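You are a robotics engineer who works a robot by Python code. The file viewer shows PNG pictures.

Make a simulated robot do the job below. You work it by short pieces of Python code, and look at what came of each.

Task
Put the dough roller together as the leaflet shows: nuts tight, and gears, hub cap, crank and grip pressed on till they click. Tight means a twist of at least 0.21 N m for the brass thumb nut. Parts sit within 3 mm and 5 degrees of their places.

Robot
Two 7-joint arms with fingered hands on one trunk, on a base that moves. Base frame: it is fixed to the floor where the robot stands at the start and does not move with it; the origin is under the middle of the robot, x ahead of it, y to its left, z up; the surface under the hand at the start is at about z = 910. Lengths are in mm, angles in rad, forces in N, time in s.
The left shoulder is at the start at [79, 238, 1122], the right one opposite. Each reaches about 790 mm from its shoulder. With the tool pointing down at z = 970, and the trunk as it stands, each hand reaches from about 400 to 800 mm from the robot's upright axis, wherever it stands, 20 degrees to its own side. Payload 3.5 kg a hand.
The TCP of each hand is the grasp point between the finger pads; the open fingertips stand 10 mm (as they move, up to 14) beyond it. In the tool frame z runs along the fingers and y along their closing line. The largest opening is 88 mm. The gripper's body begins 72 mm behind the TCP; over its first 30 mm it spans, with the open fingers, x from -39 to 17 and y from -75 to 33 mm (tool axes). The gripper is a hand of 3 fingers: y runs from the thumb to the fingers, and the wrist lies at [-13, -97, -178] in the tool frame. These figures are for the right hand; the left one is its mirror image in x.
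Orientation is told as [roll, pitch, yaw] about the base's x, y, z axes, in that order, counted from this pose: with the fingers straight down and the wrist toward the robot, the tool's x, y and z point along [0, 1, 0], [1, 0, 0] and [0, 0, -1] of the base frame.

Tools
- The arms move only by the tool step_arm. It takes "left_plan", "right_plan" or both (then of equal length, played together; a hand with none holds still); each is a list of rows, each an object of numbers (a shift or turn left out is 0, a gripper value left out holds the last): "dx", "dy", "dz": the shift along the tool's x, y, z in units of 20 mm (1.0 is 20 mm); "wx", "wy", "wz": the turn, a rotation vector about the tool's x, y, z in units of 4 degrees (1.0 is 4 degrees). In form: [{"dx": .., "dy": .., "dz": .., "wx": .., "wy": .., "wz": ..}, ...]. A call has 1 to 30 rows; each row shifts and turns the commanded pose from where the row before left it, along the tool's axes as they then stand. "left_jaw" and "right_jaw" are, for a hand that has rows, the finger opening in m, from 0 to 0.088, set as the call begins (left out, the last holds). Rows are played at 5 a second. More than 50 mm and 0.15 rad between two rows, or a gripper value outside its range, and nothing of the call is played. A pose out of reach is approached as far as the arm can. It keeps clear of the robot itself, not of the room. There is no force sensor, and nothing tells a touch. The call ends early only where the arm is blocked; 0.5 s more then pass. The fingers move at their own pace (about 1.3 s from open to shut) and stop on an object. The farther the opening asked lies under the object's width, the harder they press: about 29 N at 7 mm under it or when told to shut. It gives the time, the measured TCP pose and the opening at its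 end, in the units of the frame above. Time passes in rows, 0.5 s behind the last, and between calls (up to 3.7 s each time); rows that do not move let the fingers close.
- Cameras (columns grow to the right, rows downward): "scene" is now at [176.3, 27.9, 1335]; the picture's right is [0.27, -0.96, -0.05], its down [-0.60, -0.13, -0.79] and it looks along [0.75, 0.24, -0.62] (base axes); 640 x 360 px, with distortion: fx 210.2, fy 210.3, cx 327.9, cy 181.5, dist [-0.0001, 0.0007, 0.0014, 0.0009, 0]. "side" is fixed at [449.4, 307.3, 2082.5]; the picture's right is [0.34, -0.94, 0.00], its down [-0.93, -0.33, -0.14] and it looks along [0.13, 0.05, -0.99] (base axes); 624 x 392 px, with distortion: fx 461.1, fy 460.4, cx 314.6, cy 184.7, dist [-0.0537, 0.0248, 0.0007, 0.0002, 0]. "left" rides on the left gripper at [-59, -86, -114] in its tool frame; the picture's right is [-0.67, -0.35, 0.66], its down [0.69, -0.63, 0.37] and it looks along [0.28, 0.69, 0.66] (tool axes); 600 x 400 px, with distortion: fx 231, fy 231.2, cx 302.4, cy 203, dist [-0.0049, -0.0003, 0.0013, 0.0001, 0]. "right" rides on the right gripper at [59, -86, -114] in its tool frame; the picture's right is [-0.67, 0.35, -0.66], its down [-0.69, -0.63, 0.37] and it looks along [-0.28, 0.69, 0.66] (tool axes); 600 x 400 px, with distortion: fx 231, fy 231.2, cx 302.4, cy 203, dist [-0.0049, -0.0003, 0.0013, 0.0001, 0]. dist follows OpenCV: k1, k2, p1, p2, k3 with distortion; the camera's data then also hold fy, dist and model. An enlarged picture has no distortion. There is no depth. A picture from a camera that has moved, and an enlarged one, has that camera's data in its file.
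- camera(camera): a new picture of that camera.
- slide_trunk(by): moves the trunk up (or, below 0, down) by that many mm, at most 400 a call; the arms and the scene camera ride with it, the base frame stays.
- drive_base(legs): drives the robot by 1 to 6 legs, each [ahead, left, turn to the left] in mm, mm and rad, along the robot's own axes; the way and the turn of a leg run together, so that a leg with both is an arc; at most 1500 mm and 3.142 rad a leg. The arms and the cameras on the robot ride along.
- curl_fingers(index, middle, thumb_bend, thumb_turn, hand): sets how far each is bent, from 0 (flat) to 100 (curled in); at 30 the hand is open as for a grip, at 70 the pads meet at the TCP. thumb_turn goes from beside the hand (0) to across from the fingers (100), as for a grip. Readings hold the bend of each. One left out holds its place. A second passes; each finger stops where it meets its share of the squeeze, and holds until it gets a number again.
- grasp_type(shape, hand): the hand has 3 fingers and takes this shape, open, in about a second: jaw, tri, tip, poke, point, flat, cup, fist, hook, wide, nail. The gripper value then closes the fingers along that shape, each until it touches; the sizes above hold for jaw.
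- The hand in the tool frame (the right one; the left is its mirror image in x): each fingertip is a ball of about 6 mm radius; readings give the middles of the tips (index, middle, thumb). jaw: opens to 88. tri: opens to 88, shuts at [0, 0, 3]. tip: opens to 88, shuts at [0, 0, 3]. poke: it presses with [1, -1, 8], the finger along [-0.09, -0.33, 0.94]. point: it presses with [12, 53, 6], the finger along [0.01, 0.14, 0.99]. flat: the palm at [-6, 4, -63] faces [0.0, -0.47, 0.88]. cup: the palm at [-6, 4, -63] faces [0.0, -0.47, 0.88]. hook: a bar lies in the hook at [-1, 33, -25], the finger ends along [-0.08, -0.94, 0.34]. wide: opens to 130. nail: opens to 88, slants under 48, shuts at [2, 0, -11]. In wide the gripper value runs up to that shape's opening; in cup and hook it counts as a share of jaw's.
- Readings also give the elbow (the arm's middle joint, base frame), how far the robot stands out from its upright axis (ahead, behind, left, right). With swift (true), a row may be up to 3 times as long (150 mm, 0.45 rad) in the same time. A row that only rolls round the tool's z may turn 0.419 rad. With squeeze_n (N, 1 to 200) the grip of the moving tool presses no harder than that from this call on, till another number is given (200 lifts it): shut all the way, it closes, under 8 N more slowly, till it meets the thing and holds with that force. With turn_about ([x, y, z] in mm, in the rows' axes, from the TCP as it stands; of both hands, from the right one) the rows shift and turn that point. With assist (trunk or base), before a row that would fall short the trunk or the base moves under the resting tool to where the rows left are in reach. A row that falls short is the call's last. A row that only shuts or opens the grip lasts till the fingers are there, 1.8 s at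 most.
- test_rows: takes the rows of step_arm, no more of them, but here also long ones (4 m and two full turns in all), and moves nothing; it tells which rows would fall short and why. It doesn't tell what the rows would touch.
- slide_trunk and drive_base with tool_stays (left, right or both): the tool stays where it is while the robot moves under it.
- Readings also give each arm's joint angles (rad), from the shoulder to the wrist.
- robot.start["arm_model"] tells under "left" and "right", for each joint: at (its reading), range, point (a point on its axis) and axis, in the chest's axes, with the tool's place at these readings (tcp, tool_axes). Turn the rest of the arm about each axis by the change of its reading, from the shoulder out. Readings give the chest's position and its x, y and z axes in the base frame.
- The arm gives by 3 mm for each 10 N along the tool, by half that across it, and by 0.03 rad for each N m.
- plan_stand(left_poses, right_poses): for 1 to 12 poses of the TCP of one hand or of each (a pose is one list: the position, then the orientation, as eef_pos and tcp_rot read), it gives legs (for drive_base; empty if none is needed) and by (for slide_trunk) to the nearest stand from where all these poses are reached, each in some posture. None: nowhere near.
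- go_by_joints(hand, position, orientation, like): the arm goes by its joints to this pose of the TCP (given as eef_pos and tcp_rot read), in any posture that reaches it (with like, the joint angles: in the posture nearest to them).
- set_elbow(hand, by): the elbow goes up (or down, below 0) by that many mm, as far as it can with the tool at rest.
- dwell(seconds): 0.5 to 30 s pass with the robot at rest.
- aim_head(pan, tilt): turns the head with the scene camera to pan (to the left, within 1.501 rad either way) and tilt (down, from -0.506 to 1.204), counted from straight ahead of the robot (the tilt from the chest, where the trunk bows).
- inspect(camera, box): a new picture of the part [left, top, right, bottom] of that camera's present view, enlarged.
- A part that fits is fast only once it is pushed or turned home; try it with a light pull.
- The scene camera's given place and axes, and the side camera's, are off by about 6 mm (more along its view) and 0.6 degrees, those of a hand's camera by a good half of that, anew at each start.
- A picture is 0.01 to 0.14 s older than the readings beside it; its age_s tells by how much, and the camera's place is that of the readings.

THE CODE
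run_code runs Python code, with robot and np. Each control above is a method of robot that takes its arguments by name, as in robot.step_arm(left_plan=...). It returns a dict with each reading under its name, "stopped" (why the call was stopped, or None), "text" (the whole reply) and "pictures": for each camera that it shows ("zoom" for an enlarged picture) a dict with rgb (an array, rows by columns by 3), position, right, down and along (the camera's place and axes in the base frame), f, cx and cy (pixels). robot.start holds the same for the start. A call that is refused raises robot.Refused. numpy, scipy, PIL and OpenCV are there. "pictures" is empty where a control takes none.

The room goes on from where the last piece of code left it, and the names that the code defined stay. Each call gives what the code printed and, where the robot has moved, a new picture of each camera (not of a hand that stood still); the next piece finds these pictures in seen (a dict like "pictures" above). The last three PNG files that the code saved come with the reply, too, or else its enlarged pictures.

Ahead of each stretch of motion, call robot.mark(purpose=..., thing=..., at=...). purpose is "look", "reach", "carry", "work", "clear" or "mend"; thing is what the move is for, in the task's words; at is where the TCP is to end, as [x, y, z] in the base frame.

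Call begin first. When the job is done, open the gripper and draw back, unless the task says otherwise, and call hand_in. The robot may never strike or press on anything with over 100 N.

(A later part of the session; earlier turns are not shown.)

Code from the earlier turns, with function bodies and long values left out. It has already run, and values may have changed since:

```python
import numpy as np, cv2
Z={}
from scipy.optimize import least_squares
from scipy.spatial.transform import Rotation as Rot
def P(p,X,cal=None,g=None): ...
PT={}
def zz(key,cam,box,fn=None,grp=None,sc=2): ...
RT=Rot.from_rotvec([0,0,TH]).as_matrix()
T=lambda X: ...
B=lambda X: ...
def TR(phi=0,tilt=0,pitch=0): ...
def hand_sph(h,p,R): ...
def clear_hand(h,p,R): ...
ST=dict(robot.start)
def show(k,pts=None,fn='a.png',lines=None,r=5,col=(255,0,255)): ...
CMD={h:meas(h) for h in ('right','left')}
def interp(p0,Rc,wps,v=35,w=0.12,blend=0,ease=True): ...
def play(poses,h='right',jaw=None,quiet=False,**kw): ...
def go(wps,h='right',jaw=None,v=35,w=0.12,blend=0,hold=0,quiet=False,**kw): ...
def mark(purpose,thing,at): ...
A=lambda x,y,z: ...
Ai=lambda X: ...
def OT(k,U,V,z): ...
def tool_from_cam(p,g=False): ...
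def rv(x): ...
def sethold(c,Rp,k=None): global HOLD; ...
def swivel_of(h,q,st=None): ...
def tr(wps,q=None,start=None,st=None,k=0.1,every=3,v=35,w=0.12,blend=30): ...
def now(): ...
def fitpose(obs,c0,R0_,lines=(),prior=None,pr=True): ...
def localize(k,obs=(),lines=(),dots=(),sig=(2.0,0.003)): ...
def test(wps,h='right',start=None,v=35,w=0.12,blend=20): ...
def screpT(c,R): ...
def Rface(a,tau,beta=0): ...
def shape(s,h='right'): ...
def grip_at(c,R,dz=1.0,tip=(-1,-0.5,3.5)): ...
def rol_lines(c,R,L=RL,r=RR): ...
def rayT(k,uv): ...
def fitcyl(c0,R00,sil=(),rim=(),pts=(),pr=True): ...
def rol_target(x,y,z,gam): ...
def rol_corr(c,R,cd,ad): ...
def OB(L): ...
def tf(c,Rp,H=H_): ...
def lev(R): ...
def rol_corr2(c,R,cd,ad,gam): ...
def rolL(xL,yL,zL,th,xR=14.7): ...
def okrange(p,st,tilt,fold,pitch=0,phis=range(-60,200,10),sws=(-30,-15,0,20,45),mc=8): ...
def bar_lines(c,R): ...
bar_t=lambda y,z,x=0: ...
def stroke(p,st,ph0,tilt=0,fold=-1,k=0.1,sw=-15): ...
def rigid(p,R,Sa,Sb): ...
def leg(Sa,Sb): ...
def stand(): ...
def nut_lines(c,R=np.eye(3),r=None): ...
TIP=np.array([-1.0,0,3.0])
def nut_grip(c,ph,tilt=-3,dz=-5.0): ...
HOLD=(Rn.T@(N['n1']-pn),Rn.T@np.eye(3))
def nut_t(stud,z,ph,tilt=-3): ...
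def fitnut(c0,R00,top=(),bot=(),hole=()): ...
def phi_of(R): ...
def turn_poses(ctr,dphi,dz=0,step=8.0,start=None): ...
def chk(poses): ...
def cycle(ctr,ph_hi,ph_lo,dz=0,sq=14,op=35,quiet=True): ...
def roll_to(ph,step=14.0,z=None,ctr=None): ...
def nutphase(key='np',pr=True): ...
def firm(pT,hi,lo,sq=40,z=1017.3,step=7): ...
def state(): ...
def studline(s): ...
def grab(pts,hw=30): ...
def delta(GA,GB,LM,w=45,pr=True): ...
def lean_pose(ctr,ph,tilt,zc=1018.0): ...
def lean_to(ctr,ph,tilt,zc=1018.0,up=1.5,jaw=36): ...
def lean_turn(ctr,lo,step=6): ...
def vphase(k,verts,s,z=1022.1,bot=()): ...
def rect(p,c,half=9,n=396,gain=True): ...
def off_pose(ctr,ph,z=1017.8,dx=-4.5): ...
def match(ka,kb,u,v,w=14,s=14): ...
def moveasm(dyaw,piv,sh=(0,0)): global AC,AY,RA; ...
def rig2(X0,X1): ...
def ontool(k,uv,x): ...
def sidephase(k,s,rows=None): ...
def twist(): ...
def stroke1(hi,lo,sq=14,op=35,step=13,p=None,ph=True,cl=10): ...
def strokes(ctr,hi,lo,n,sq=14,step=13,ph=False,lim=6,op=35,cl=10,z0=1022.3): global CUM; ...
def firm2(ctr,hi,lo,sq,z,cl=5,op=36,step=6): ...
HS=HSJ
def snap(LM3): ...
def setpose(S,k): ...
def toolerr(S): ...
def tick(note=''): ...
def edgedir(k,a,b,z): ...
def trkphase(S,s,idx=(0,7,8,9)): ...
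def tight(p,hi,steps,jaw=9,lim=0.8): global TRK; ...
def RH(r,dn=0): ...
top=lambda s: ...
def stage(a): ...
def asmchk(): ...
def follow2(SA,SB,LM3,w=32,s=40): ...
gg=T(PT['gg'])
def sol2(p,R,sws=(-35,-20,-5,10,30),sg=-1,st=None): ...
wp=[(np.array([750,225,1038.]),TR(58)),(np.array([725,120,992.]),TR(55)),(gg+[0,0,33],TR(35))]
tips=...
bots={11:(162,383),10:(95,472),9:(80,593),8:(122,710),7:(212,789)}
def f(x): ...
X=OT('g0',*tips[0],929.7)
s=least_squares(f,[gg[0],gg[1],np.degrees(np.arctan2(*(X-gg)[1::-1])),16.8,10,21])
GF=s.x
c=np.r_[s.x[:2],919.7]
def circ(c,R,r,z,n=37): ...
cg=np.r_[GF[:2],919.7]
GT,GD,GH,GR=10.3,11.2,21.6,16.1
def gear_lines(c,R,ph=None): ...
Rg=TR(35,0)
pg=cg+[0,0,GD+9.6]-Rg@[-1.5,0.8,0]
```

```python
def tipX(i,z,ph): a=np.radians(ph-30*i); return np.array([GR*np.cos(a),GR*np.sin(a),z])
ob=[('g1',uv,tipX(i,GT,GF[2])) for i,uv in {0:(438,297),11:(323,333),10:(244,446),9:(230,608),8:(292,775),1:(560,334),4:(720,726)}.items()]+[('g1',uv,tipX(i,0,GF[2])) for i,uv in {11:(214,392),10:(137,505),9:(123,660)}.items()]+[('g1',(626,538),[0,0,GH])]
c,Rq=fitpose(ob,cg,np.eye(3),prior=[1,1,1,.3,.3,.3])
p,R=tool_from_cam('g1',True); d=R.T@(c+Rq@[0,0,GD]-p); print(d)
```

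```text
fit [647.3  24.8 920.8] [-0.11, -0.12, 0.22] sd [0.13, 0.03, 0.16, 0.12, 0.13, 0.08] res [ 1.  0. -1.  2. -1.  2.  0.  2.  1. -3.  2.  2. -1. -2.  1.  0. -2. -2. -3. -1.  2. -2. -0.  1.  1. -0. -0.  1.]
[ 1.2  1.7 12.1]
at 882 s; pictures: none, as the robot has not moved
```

```python
pg=CMD['right'][0]+R@[2.3,0.7,2.7]
play([(pg,Rg)]*2,quiet=True)
play([(pg,Rg)]*4,jaw=1,squeeze_n=12); print(ST['right_fingertips'])
zz('g2','right',[245,200,335,260],'a.png')
```

```text
t=883.7 right cmd [645.1  27.5 940.8] err [ 0.8 -4.2  0.7] [-0.32, -0.05, 0.16] eeferr [-0.1 -4.1  1.3] w 6.4 elb [ 343. -179. 1006.] q [-0.45, 1.01, 0.92, 2.15, 1.82, -1.63, 0.5] 
[[5.1, 7.4, 3.6], [-9.2, 10.5, 2.7], [-0.5, -10.4, 2.1]]
at 884 s; pictures: scene, right, side, a.png
```

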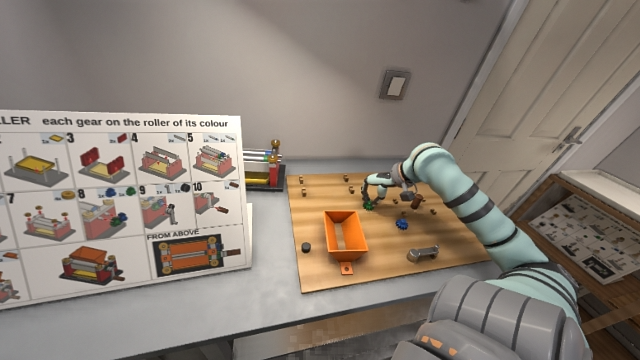

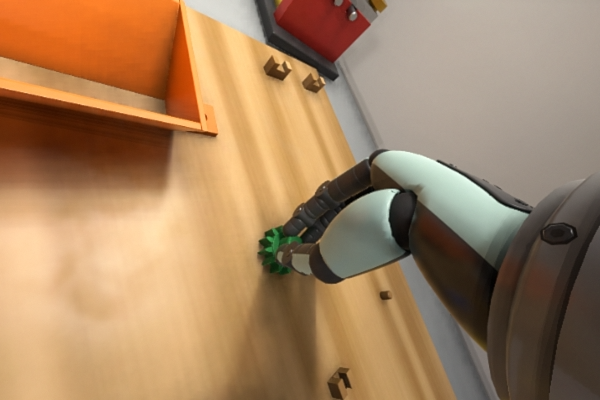

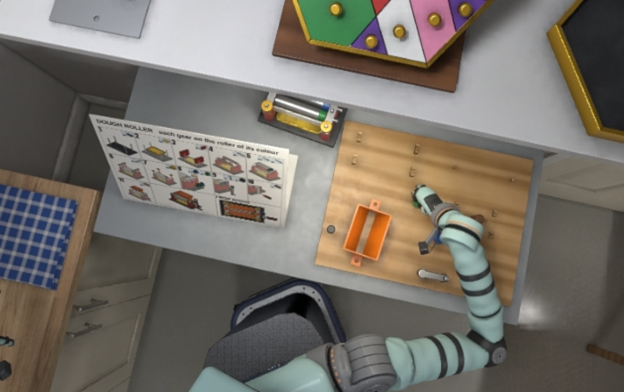

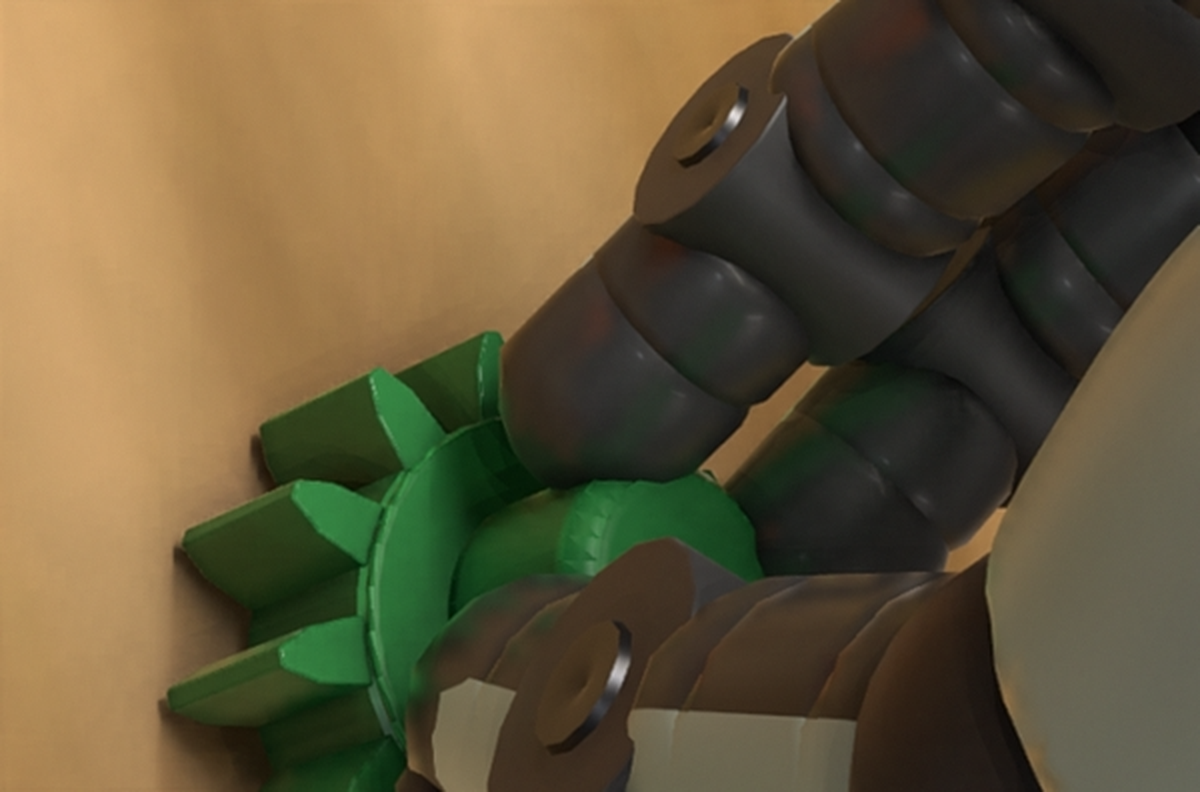

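```python
def fitg(c0,R0_,obs=(),cir=(),sil=(),prior=None,pr=True):
    "obs:(pic,uv,X); cir:(pic,uv,r,z) on a circle about local z; sil:(pic,uv,r) on the outline of a cylinder about local z"
    th=np.linspace(0,2*np.pi,721); U=np.c_[np.cos(th),np.sin(th),0*th]; SR=[(rayT(k,uv),rr,k) for k,uv,rr in sil]
    def pj(k,X): return P(Z[k],X@RT.T+B([0,0,0]))
    def f(x):
        c=x[:3];R=rv(x[3:6])@R0_; r=[]
        for k,uv,X in obs: r+=list(P(Z[k],B(c+R@np.array(X,float)))-uv)
        for k,uv,rr,z in cir:
            q=pj(k,c+(U*rr+[0,0,z])@R.T); j=np.argmin(((q[:-1]-uv)**2).sum(1)); t=q[(j+1)%720]-q[j-1 if j else 719]; n=np.array([t[1],-t[0]])/np.linalg.norm(t); r.append(n@(uv-q[j]))
        for (o,d),rr,k in SR:
            n=np.cross(d,R[:,2]); r.append((abs((c-o)@n)/np.linalg.norm(n)-rr)*Z[k]['f']*Z[k]['sc']/np.linalg.norm(c-o))
        if prior is not None: r+=list((x-np.r_[c0,0,0,0])/np.array(prior))
        return np.array(r)
    def jac(x): return np.array([(f(x+0.05*e)-f(x-0.05*e))/0.1 for e in np.eye(6)]).T
    s=least_squares(f,np.r_[c0,0,0,0],jac=jac); sd_=np.sqrt(np.diag(np.linalg.pinv(s.jac.T@s.jac)))
    if pr: print('fit',s.x[:3],np.round(s.x[3:],2).tolist(),'sd',np.round(sd_,2).tolist(),'res',s.fun.round(0))
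    return s.x[:3],rv(s.x[3:6])@R0_
ob=[('g2',uv,tipX(i,GT,GF[2])) for i,uv in {0:(492,334),11:(378,370),10:(297,484),9:(281,655)}.items()]+[('g2',uv,tipX(i,0,GF[2])) for i,uv in {11:(261,428),10:(184,538),9:(169,697)}.items()]
c,Rq=fitg(cg,np.eye(3),ob,cir=[('g2',(454,600),6.85,GD),('g2',(470,540),6.85,GD),('g2',(558,555),6.85,GH-1.4),('g2',(572,500),6.85,GH-1.4),('g2',(745,520),6.85,GH-1.2)],sil=[('g2',(520,503),6.85)],prior=[2,2,2,5,5,5])
show('g2',None,'a.png',gear_lines(c,Rq,GF[2]))
sethold(c,Rq,'g2'); print(HOLD[0],HOLD[1].round(3))
```

```text
fit [646.4  22.2 921. ] [0.46, 0.37, -0.47] sd [0.17, 0.05, 0.22, 0.17, 0.18, 0.16] res [ 2.  0. -1.  2.  0.  3.  3. -3.  3. -1. -0.  1. -1.  2.  7.  3. -1. -2.  2. -2. -0. -1.  1.  0.  0. -0.]
[-1.1 -0.1 20.4] [[-0.6  0.8 -0. ]
 [ 0.8  0.6 -0. ]
 [ 0.  -0.  -1. ]]
at 884 s; pictures: a.png
```

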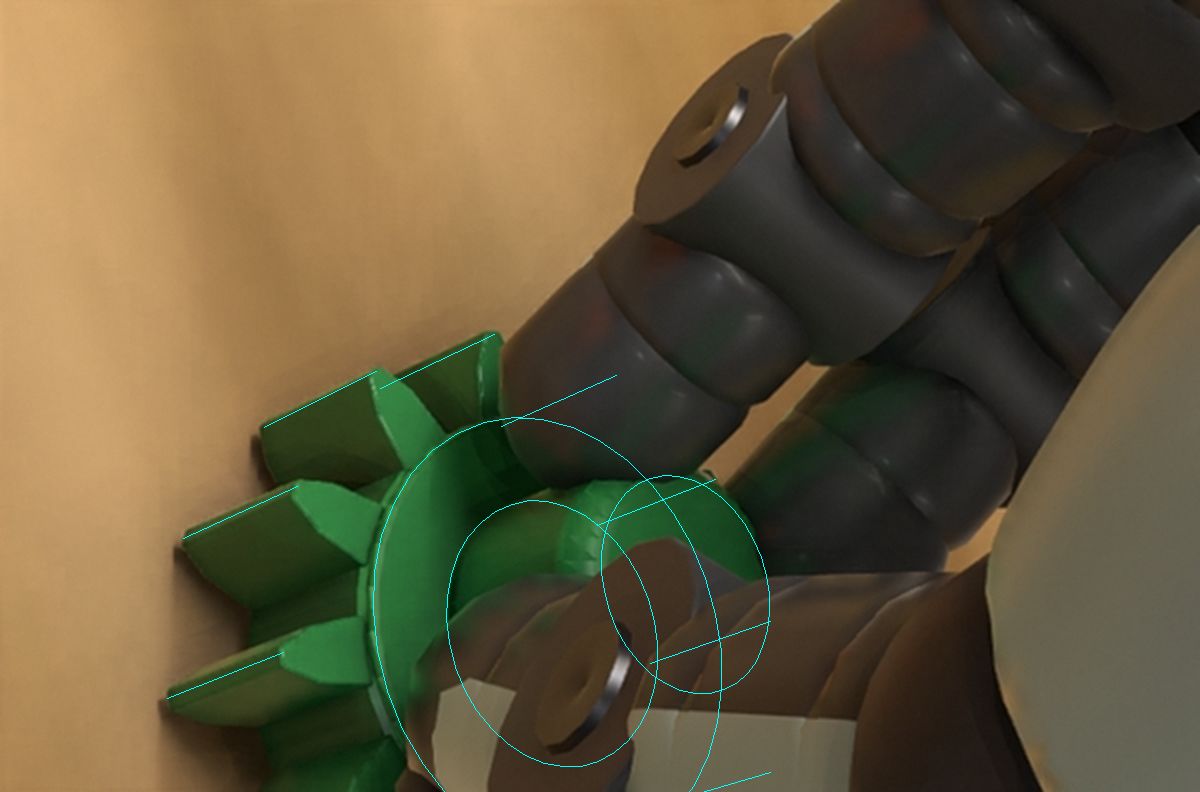

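```python
print(np.round(HS,0).tolist() if hasattr(HS,'tolist') else HS)
def dbox(X,lo,hi):
    d=np.maximum(np.maximum(np.array(lo)-X,X-np.array(hi)),0); return np.linalg.norm(d,axis=1)
OBST={'board':((440,-253,900),(818,243,920)),'table':((396,-281,880),(924,900,910)),'hopper':((482,85,919),(608,186,964)),'grip':((622,-137,919),(645,-115,965)),'crank':((464,-82,919),(487,-8,956)),'crad':((708,190,919),(795,206,931)),'crad2':((708,44,919),(795,60,931))}
def hclr(poses,skip=()):
    out={}
    for p,R in poses:
        X,r=hand_sph('right',p,R)
        for k,(lo,hi) in OBST.items():
            if k not in skip: out[k]=min(out.get(k,999),(dbox(X,lo,hi)-r).min())
        XA=np.array([Ai(x) for x in X]); out['asm']=min(out.get('asm',999),(dbox(XA,(-58,-89,920),(58,89,1028))-r).min()); out['plate']=min(out.get('plate',999),(dbox(XA,(-62,-105,910),(62,105,928))-r).min())
        out['wall']=min(out.get('wall',999),clear_hand('right',p,R))
    print({k:round(v) for k,v in out.items()})
def axis_t(cA,r,ax=None):
    "tool pose that puts HOLD's origin at cA with the part's z toward -y of the assembly, nearest to RH(r)"
    R=RH(r); a=R@HOLD[1][:,2]; b=-RA[:,1] if ax is None else ax; v=np.cross(a,b); D=Rot.from_rotvec(v/np.linalg.norm(v)*np.arcsin(np.linalg.norm(v))).as_matrix(); R=D@R
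    return np.array(cA)-R@HOLD[0],R
AXG=np.array([-14.6,-95.8,991.3]); AXB=np.array([14.8,-97.1,991.3])
pe,Re=axis_t(A(AXG[0],-116,AXG[2]),80)
wp=[(CMD['right'][0]+[0,0,42],Rg),(pe+RA@[-10,-45,18],Re),(pe,Re)]
test(wp); tr(wp,every=4); hclr(interp(*CMD['right'],wp,blend=25)[2:])
```

```text
[[-13.0, -97.0, -178.0, 50.0], [-13.0, -64.0, -134.0, 44.0], [63.0, -96.0, -123.0, 19.0], [25.0, -75.0, -125.0, 15.0], [-11.0, -45.0, -100.0, 32.0], [-11.0, -10.0, -85.0, 30.0], [-11.0, 15.0, -72.0, 25.0], [0.0, -40.0, -55.0, 18.0], [0.0, 25.0, -30.0, 16.0], [0.0, -25.0, -20.0, 12.0], [-8.0, 40.0, -28.0, 11.0], [5.0, 32.0, -26.0, 10.0]]
24 rows: every row is in reach | hand clr 86
    k 0.0 e0.00 st0.30 c18 [0.3, 1.6, -0.3, 1.6, 2.6, -0.9, 2.1]
    k 0.1 e0.00 st0.16 c17 [0.3, 1.4, -0.0, 1.6, 2.4, -1.1, 2.3]
    k 0.3 e0.00 st0.14 c16 [0.3, 1.4, 0.1, 1.6, 2.3, -1.2, 2.4]
   0 [645.  27. 958.] [-0.44, 1.05, 0.94, 2.15, 1.85, -1.64, 0.55] e 0.0 sw -27 elb [ 352. -178. 1017.] clr 17
   4 [666.  52. 987.] [-0.42, 1.26, 0.9, 1.98, 2.03, -1.65, 0.92] e 0.0 sw -21 elb [ 392. -176. 1064.] clr 64
   8 [690.  81. 992.] [-0.34, 1.39, 0.75, 1.79, 2.19, -1.59, 1.25] e 0.0 sw -15 elb [ 423. -165. 1089.] clr 89
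   12 [715. 111. 998.] [-0.23, 1.46, 0.56, 1.65, 2.34, -1.5, 1.56] e 0.0 sw -10 elb [ 445. -152. 1098.] clr 98
   16 [ 740.  140. 1003.] [-0.1, 1.47, 0.39, 1.57, 2.44, -1.39, 1.88] e 0.0 sw -9 elb [ 459. -142. 1094.] clr 94
   20 [ 765.  170. 1008.] [-0.01, 1.45, 0.28, 1.57, 2.46, -1.23, 2.23] e 0.0 sw -9 elb [ 468. -134. 1083.] clr 83
   23 [787. 221. 991.] [0.26, 1.4, 0.0, 1.55, 2.35, -1.1, 2.37] e 0.0 sw -10 elb [ 495. -106. 1068.] clr 68
   maxerr 0.0 maxstep 0.14 minclr 17
{'board': 20, 'table': 30, 'hopper': 63, 'grip': 131, 'crank': 144, 'crad': 9, 'crad2': 46, 'asm': 55, 'plate': 53, 'wall': 86}
at 884 s; pictures: scene, side
```

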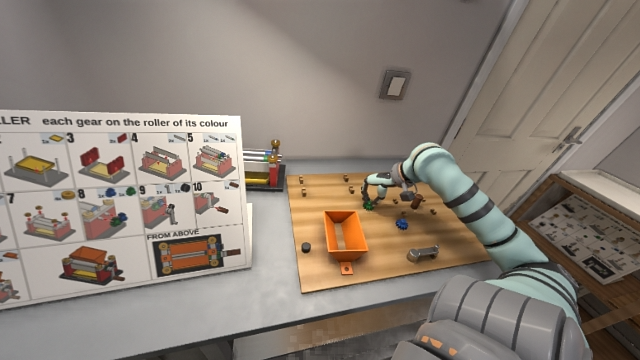

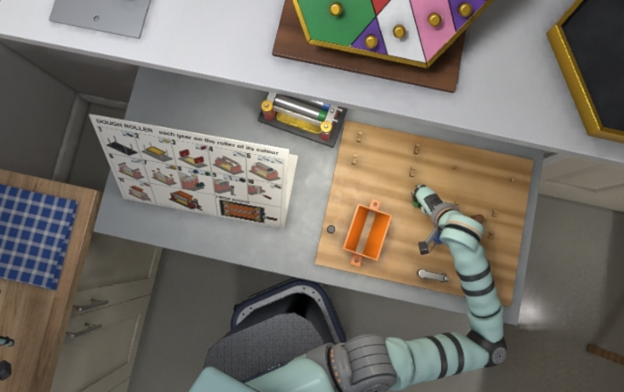

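```python
mark('carry','green gear',pe+RA@[0,30,0])
go(wp,v=30,w=0.13,blend=22,hold=3); print(ST['right_fingertips'])
zz('h0','right',[0,0,600,400],'b.png'); zz('h0z','right',[205,200,325,280],'a.png'); zz('h0s','side',[305,90,375,134],'c.png')
p,R=now(); show('h0z',{'ag':B(A(*AXG)),'ab':B(A(*AXB))},'a.png',gear_lines(p+R@HOLD[0],R@HOLD[1],GF[2]))
show('h0s',{'ag':B(A(*AXG)),'ab':B(A(*AXB))},'c.png',gear_lines(p+R@HOLD[0],R@HOLD[1],GF[2]))
```

```text
t=889.4 right cmd [787.3 220.7 991.4] err [ 2.4 -2.8 -0.1] [-0.46, 0.03, 0.32] eeferr [ 0.4 -1.   0.9] w 0.0 elb [ 495. -110. 1085.] q [0.22, 1.47, -0.01, 1.56, 2.42, -1.06, 2.31] 
[[4.9, -0.2, 3.3], [-9.0, 1.0, 1.7], [-2.0, -4.2, 1.7]]
at 891 s; pictures: scene, right, side, b.png, a.png, c.png
```

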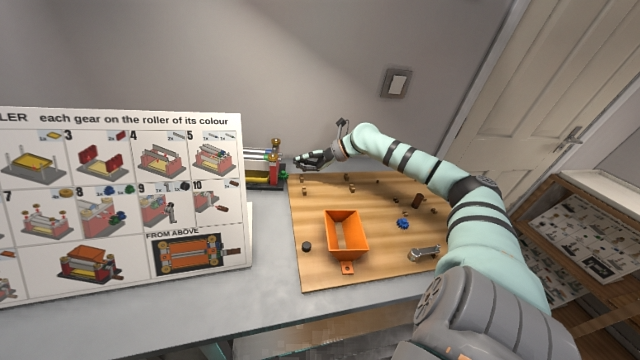

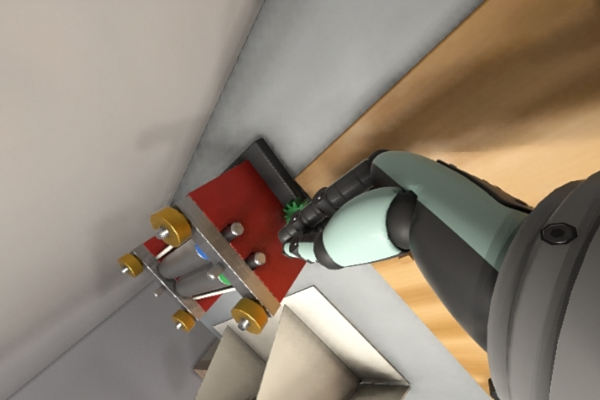

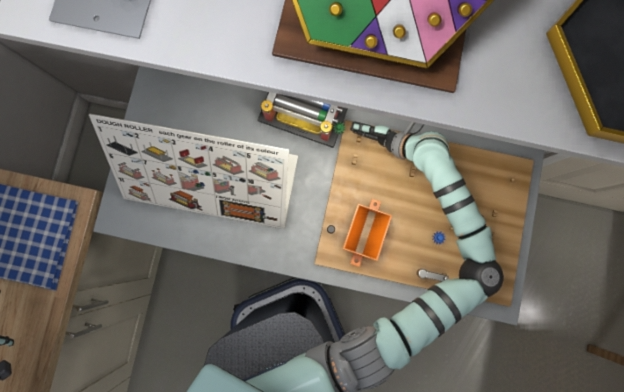

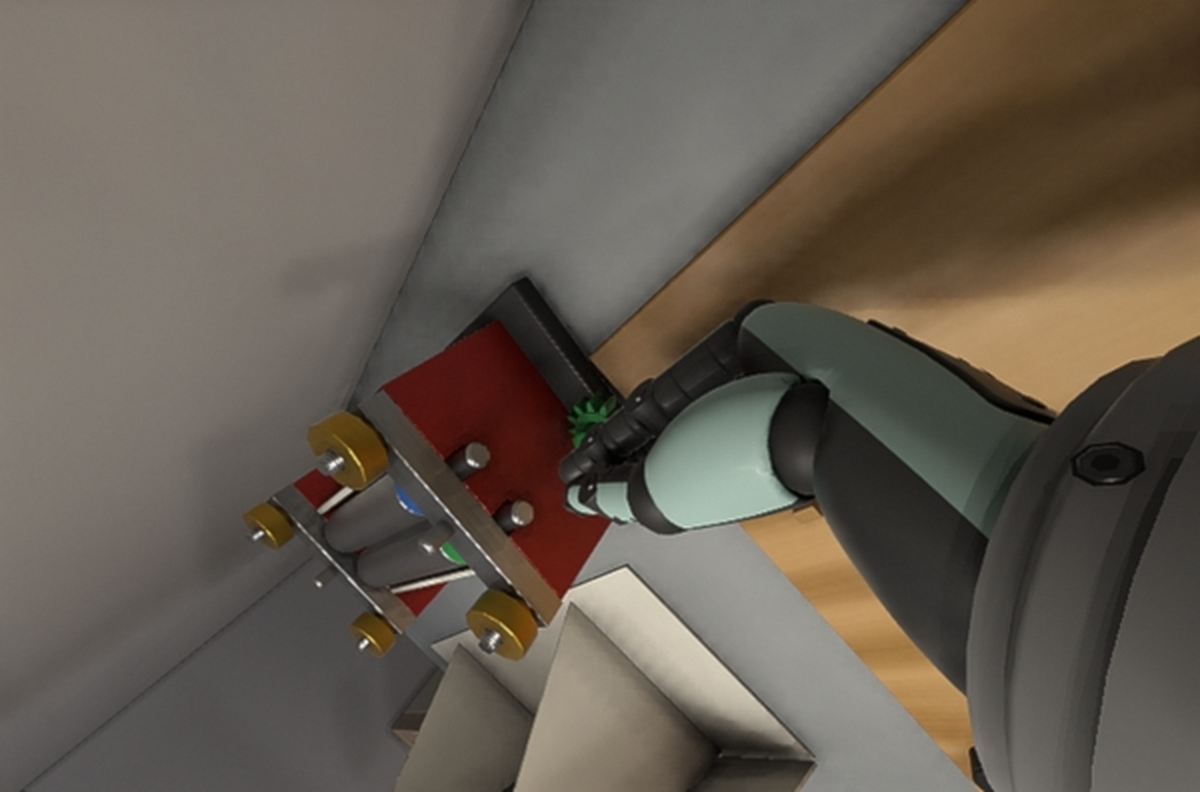

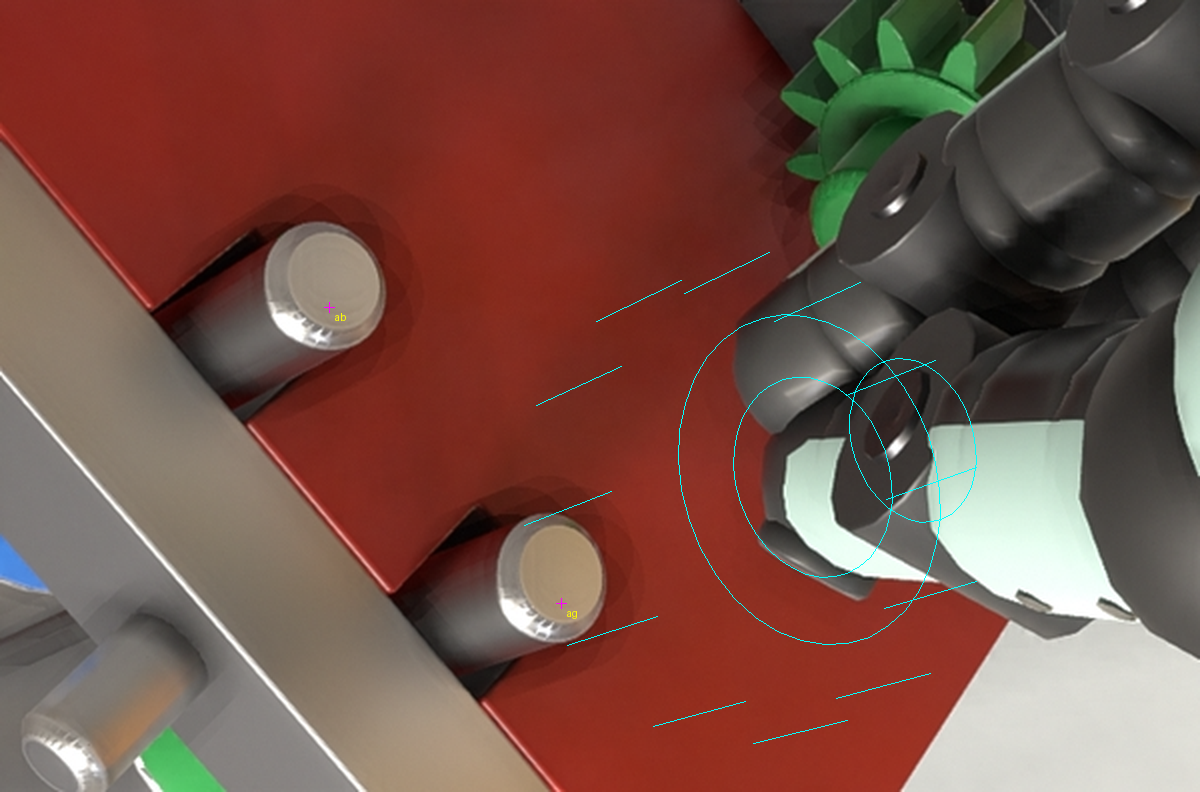

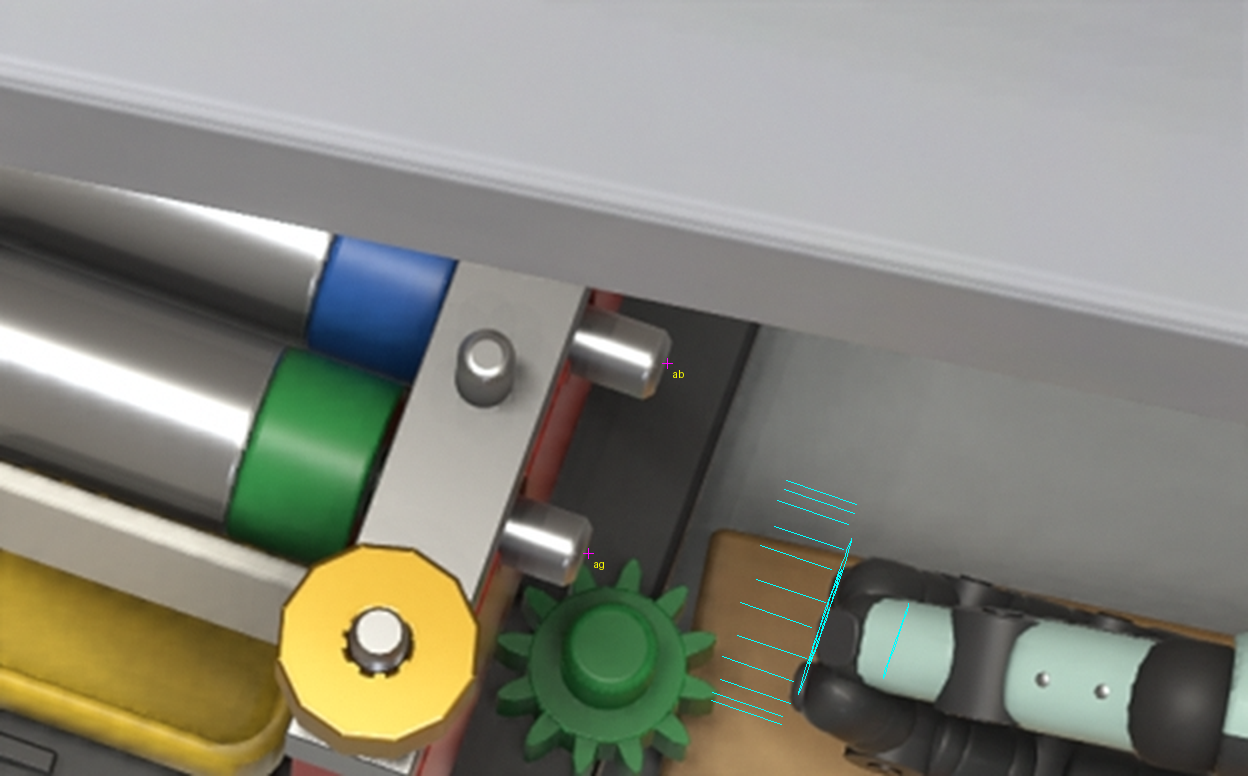

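```python
zz('m1','side',[315,105,365,145],'a.png'); zz('m2','scene',[255,155,325,200],'b.png'); zz('m3','right',[265,180,340,230],'c.png'); print(ST['t'])
```

```text
889.4
at 895 s; pictures: a.png, b.png, c.png
```

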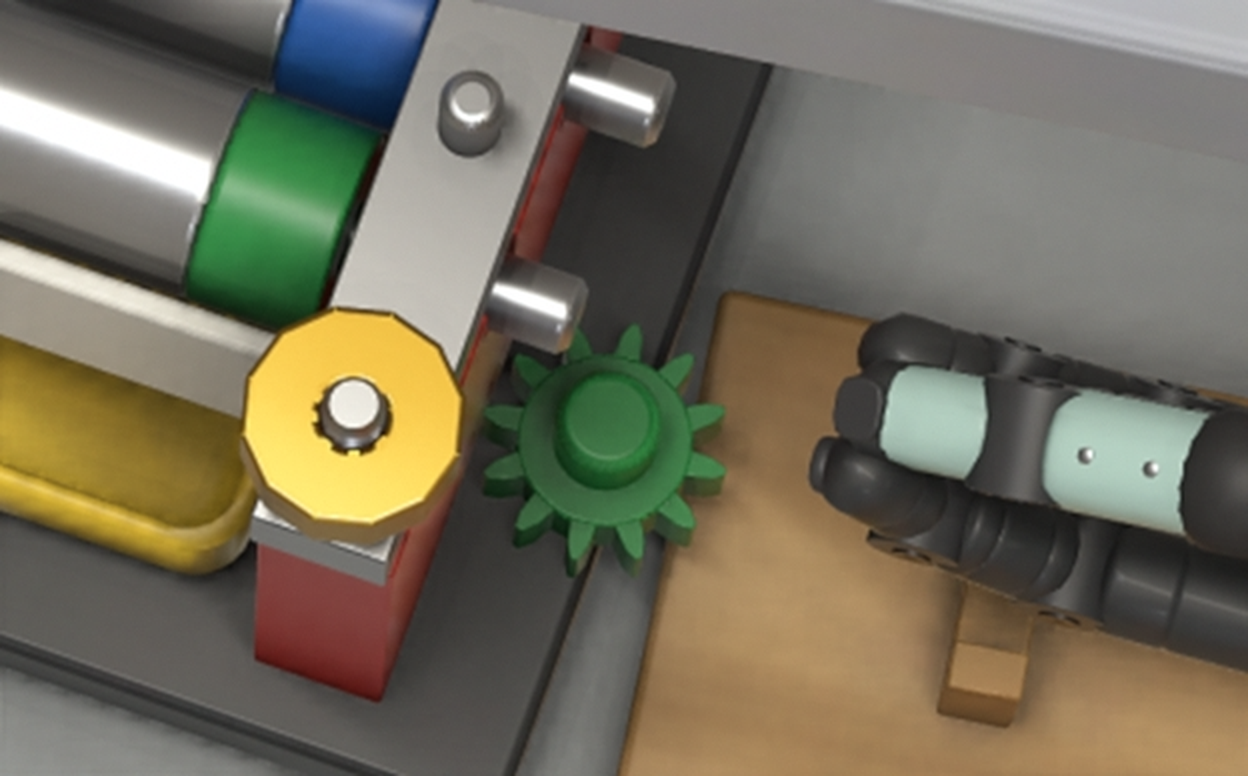

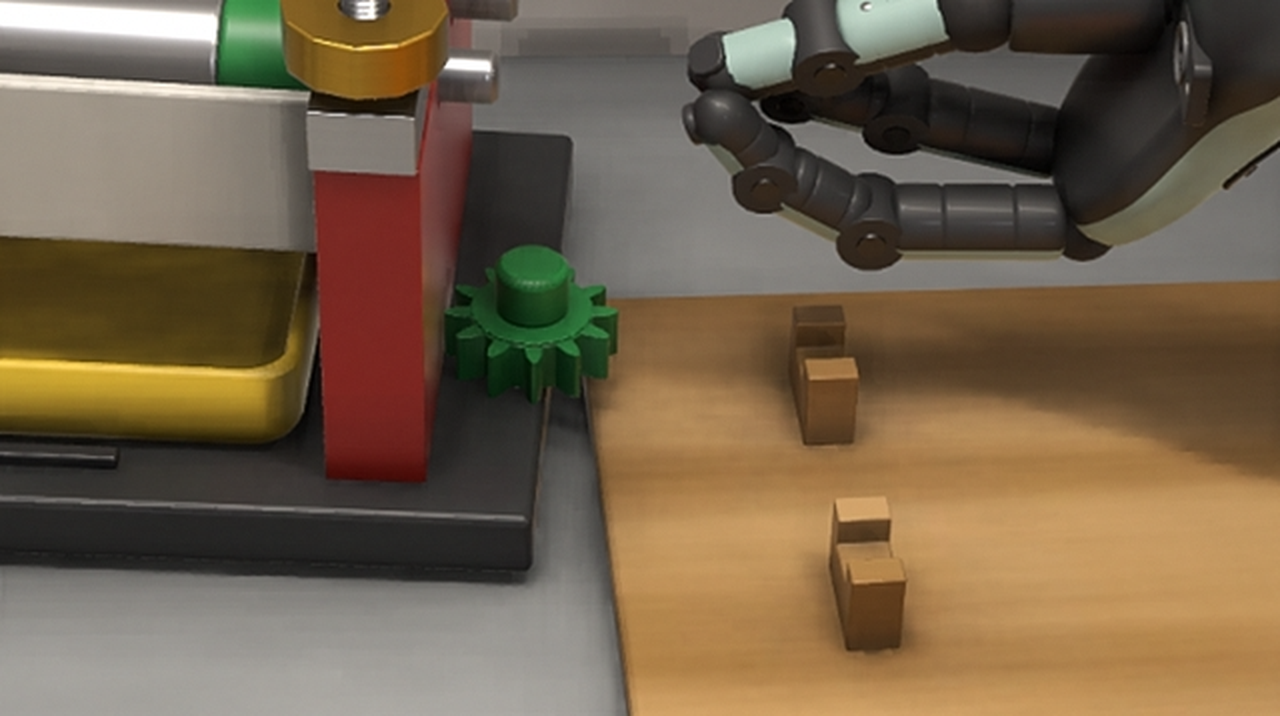

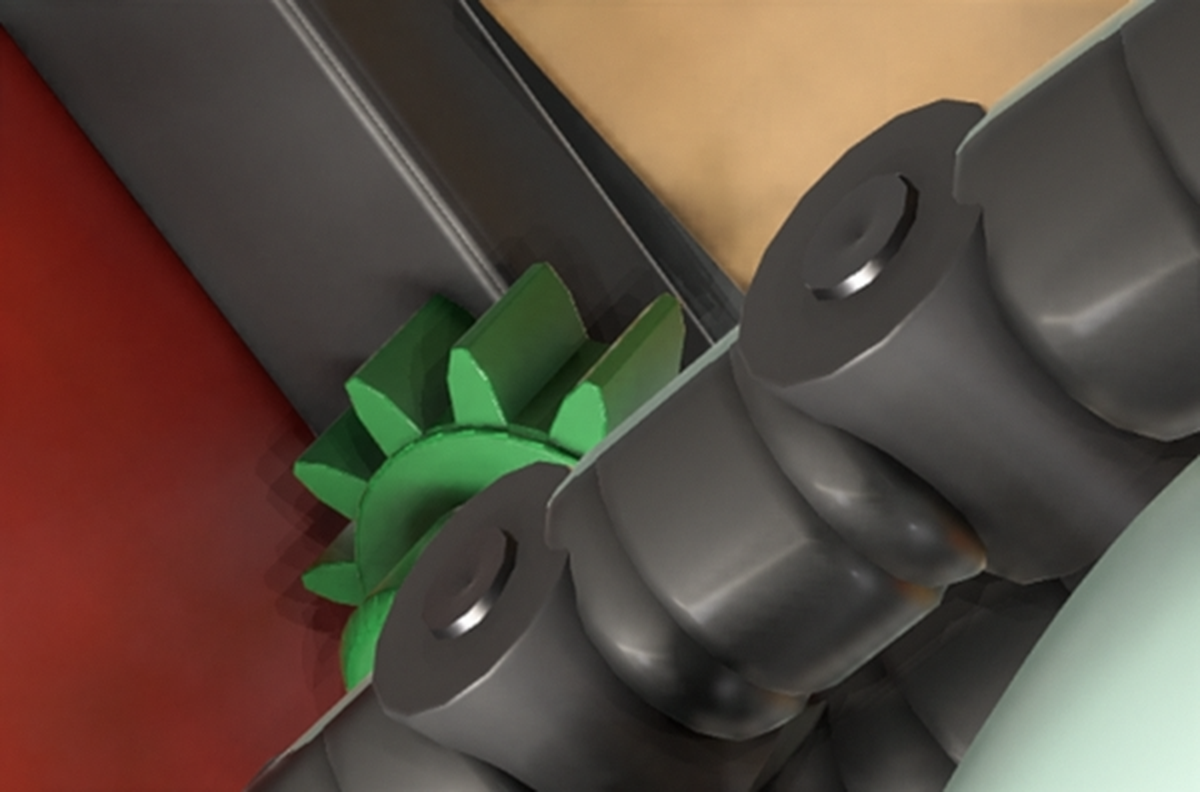

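```python
tp=[(635,326),(693,357),(724,411),(723,469),(691,527),(637,560),(574,561),(519,530),(485,475),(487,413),(517,360)]
Xs=np.array([OT('m1',*t,927.6+GT) for t in tp]); c0=OT('m1',609,415,927.6+GH); print(Ai(c0),[round(np.degrees(np.arctan2(*(x-c0)[1::-1])),1) for x in Xs])
ph0=np.degrees(np.arctan2(*(Xs[0]-c0)[1::-1]))
cm,Rm=fitg(c0-[0,0,GH],np.eye(3),[('m1',t,tipX(i,GT,ph0)) for i,t in enumerate(tp)]+[('m1',(609,415),[0,0,GH])],prior=[3,3,.1,.3,.3,5]); PHM=ph0+np.degrees(Rot.from_matrix(Rm).as_rotvec()[2])
print(Ai(cm),PHM,(PHM-AY)%30)
print('plate edge',Ai(OT('m1',765,65,927.6)),Ai(OT('m1',510,772,927.6)),'board edge',Ai(OT('m1',725,296,919.7)),Ai(OT('m1',624,772,919.7)),'frame',Ai(OT('m1',380,699,927.6)))
show('m2',None,'b.png',gear_lines(cm,np.eye(3),PHM)); show('m3',None,'c.png',gear_lines(cm,np.eye(3),PHM))
```

```text
[ -14.1 -101.1  949.2] [np.float64(-3.0), np.float64(-35.0), np.float64(-65.2), np.float64(-93.3), np.float64(-125.0), np.float64(-153.9), np.float64(178.2), np.float64(149.9), np.float64(120.0), np.float64(90.2), np.float64(59.9)]
fit [790.4 255.7 927.6] [-0.33, 0.11, 0.56] sd [0.07, 0.07, 0.1, 0.27, 0.26, 0.15] res [-0.  2. -3.  1. -2. -0.  0.  3.  1. -1.  1. -3.  1. -3.  0. -3.  2. -1. -1. -0.  0. -1. -0.  5. -0. -0.  0. -1.  0.  0.]
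[ -14.8 -101.4  927.6] -2.4600881666107703 5.171506699879253
plate edge [  44.1 -103.8  927.6] [ -58.5 -103.9  927.6] board edge [  14.6 -109.   919.7] [ -51.6 -117.9  919.7] frame [-55.  -84.4 927.6]
at 895 s; pictures: b.png, c.png
```

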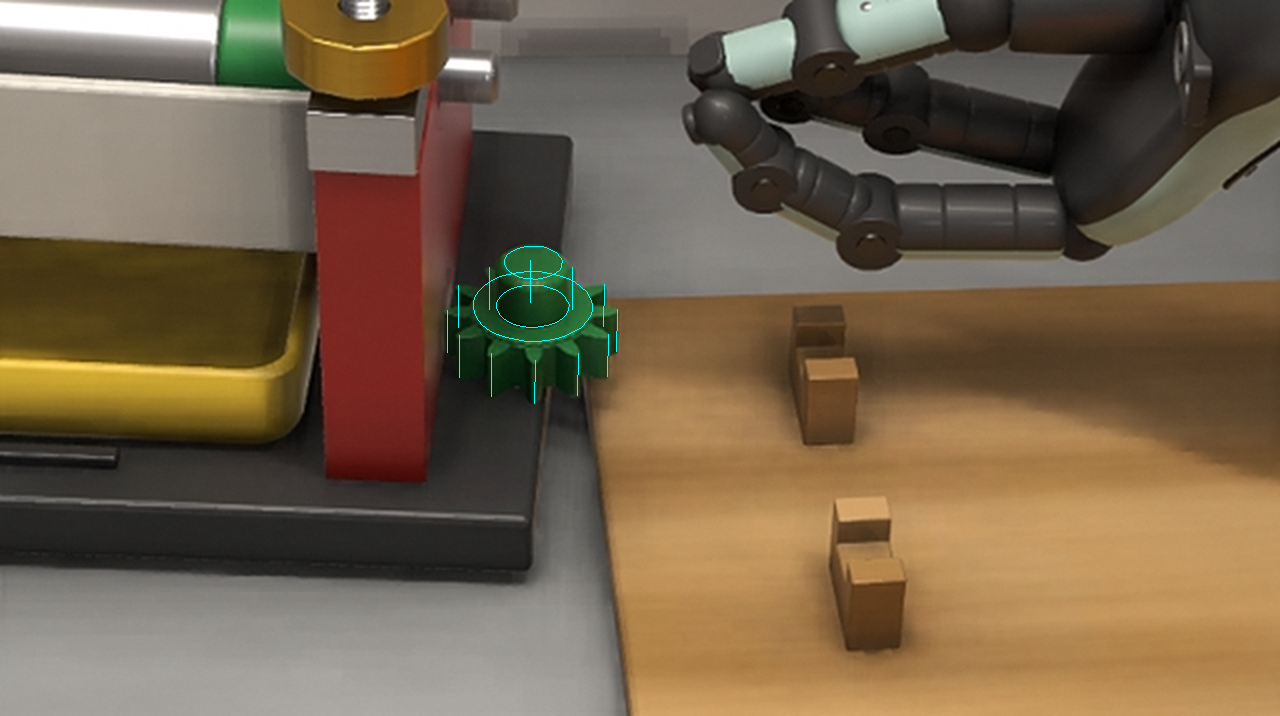

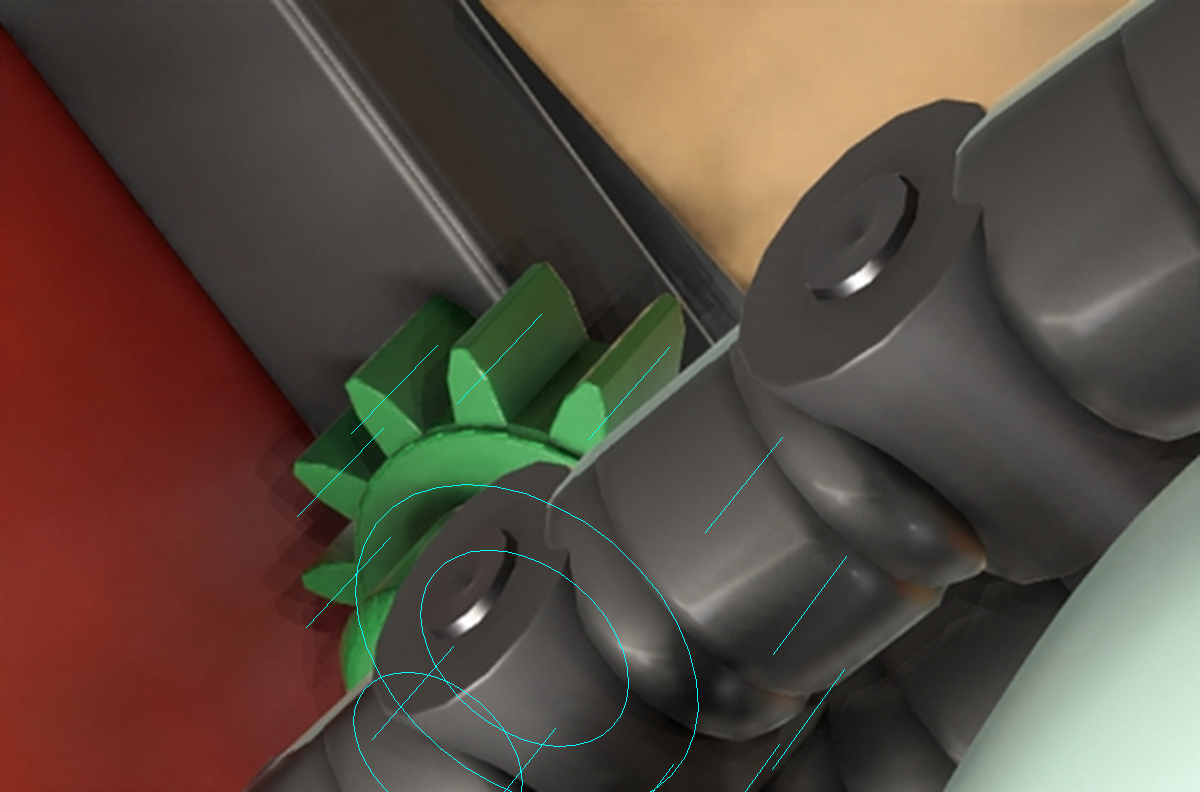

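```python
phg=PHM-15; Rp=TR(phg,25); pp=cm+[0,0,7.4]-Rp@[0,0,3]; print(phg,pp,Ai(pp))
ph_=pp-Rp[:,2]*48
wp=[(A(-25,-165,1005),Rot.from_matrix(CMD['right'][1]).as_matrix()@Rot.from_rotvec(0.35*Rot.from_matrix(CMD['right'][1].T@Rp).as_rotvec()).as_matrix()),(ph_+RA@[0,-8,8],Rp),(ph_,Rp)]
test(wp); q=tr(wp,every=4); hclr(interp(*CMD['right'],wp,blend=15)); hclr([(pp,Rp)]); tr([(pp,Rp)],q=q,start=wp[-1],every=0)
```

```text
-17.46008816661077 [790.  254.5 937.7] [ -15.  -102.6  937.7]
16 rows: every row is in reach | hand clr 74
    k 0.0 e0.00 st0.09 c74 [0.7, 1.5, -0.4, 1.9, 1.4, -1.5, 2.2]
    k 0.1 e0.00 st0.09 c74 [0.7, 1.5, -0.4, 1.9, 1.4, -1.5, 2.1]
    k 0.3 e0.00 st0.09 c74 [0.7, 1.5, -0.4, 1.9, 1.4, -1.5, 2.1]
   0 [786. 218. 993.] [0.23, 1.48, -0.02, 1.57, 2.39, -1.06, 2.31] e 0.0 sw -5 elb [ 496. -110. 1085.] clr 85
   4 [ 774.  198. 1003.] [0.16, 1.61, 0.06, 1.65, 2.21, -1.14, 2.2] e 0.0 sw 0 elb [ 490. -117. 1126.] clr 118
   8 [776. 206. 999.] [0.36, 1.66, -0.12, 1.76, 1.91, -1.19, 2.17] e 0.0 sw 2 elb [ 501. -105. 1143.] clr 109
   12 [780. 220. 993.] [0.58, 1.6, -0.29, 1.87, 1.56, -1.36, 2.17] e 0.0 sw -1 elb [ 519.  -88. 1131.] clr 100
   15 [784. 235. 981.] [0.67, 1.51, -0.38, 1.93, 1.36, -1.48, 2.15] e 0.0 sw -4 elb [ 532.  -72. 1111.] clr 74
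   maxerr 0.0 maxstep 0.09 minclr 74
{'board': 22, 'table': 32, 'hopper': 119, 'grip': 175, 'crank': 239, 'crad': 11, 'crad2': 72, 'asm': 26, 'plate': 57, 'wall': 74}
{'board': 25, 'table': 34, 'hopper': 92, 'grip': 292, 'crank': 261, 'crad': 31, 'crad2': 141, 'asm': 6, 'plate': 16, 'wall': 80}
   1 [790. 254. 938.] [0.68, 1.38, -0.44, 1.88, 1.22, -1.48, 2.16] e 0.0 sw -8 elb [ 541.  -54. 1075.] clr 75
   maxerr 0.0 maxstep 0.07 minclr 75
at 895 s; pictures: scene, side
```

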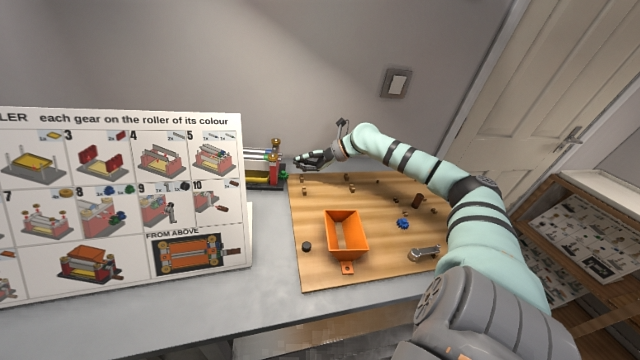

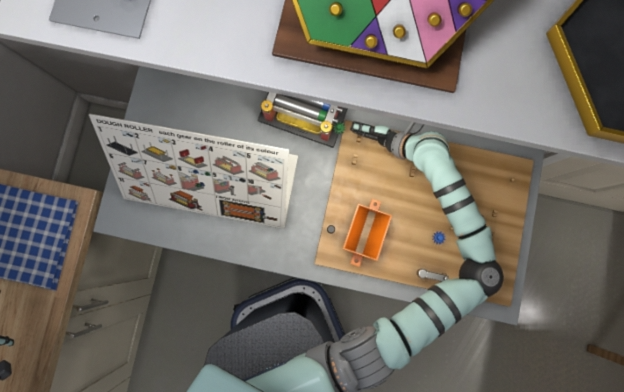

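```python
Rp=TR(phg,30); pp=cm+[0,0,7.4]-Rp@[0,0,3]; ph_=pp-Rp[:,2]*48
wp=[(A(-22,-155,1003),CMD['right'][1]@Rot.from_rotvec(0.35*Rot.from_matrix(CMD['right'][1].T@Rp).as_rotvec()).as_matrix()),(ph_,Rp)]
hclr(interp(*CMD['right'],wp,blend=10)); hclr([(pp,Rp)])
mark('mend','green gear',pp)
go(wp,v=25,w=0.13,blend=10,jaw=30)
shape('tip')
zz('p0','right',[0,0,600,400],'b.png'); zz('p0z','right',[205,200,325,280],'a.png'); zz('p0s','scene',[255,125,365,200],'c.png')
show('p0z',None,'a.png',gear_lines(cm,np.eye(3),PHM))
```

```text
{'board': 22, 'table': 32, 'hopper': 110, 'grip': 175, 'crank': 239, 'crad': 11, 'crad2': 74, 'asm': 31, 'plate': 56, 'wall': 85}
{'board': 24, 'table': 33, 'hopper': 85, 'grip': 277, 'crank': 246, 'crad': 28, 'crad2': 135, 'asm': 7, 'plate': 15, 'wall': 84}
t=897.8 right cmd [782.7 231.4 979.2] err [ 0.6 -2.1  0.4] [-0.36, -0.01, 0.16] eeferr [-2.  -2.3 -0.2] w 29.5 elb [ 516.  -90. 1122.] q [0.54, 1.59, -0.31, 1.97, 1.31, -1.3, 2.16] 
898.7 tip [30.0, 91.0, 33.0, 98.0] [[-0.3, 48.9, 2.2], [-7.9, -2.7, -37.4], [0.2, -49.5, 0.9]] 83.4 None
at 899 s; pictures: scene, right, side, b.png, c.png, a.png
```

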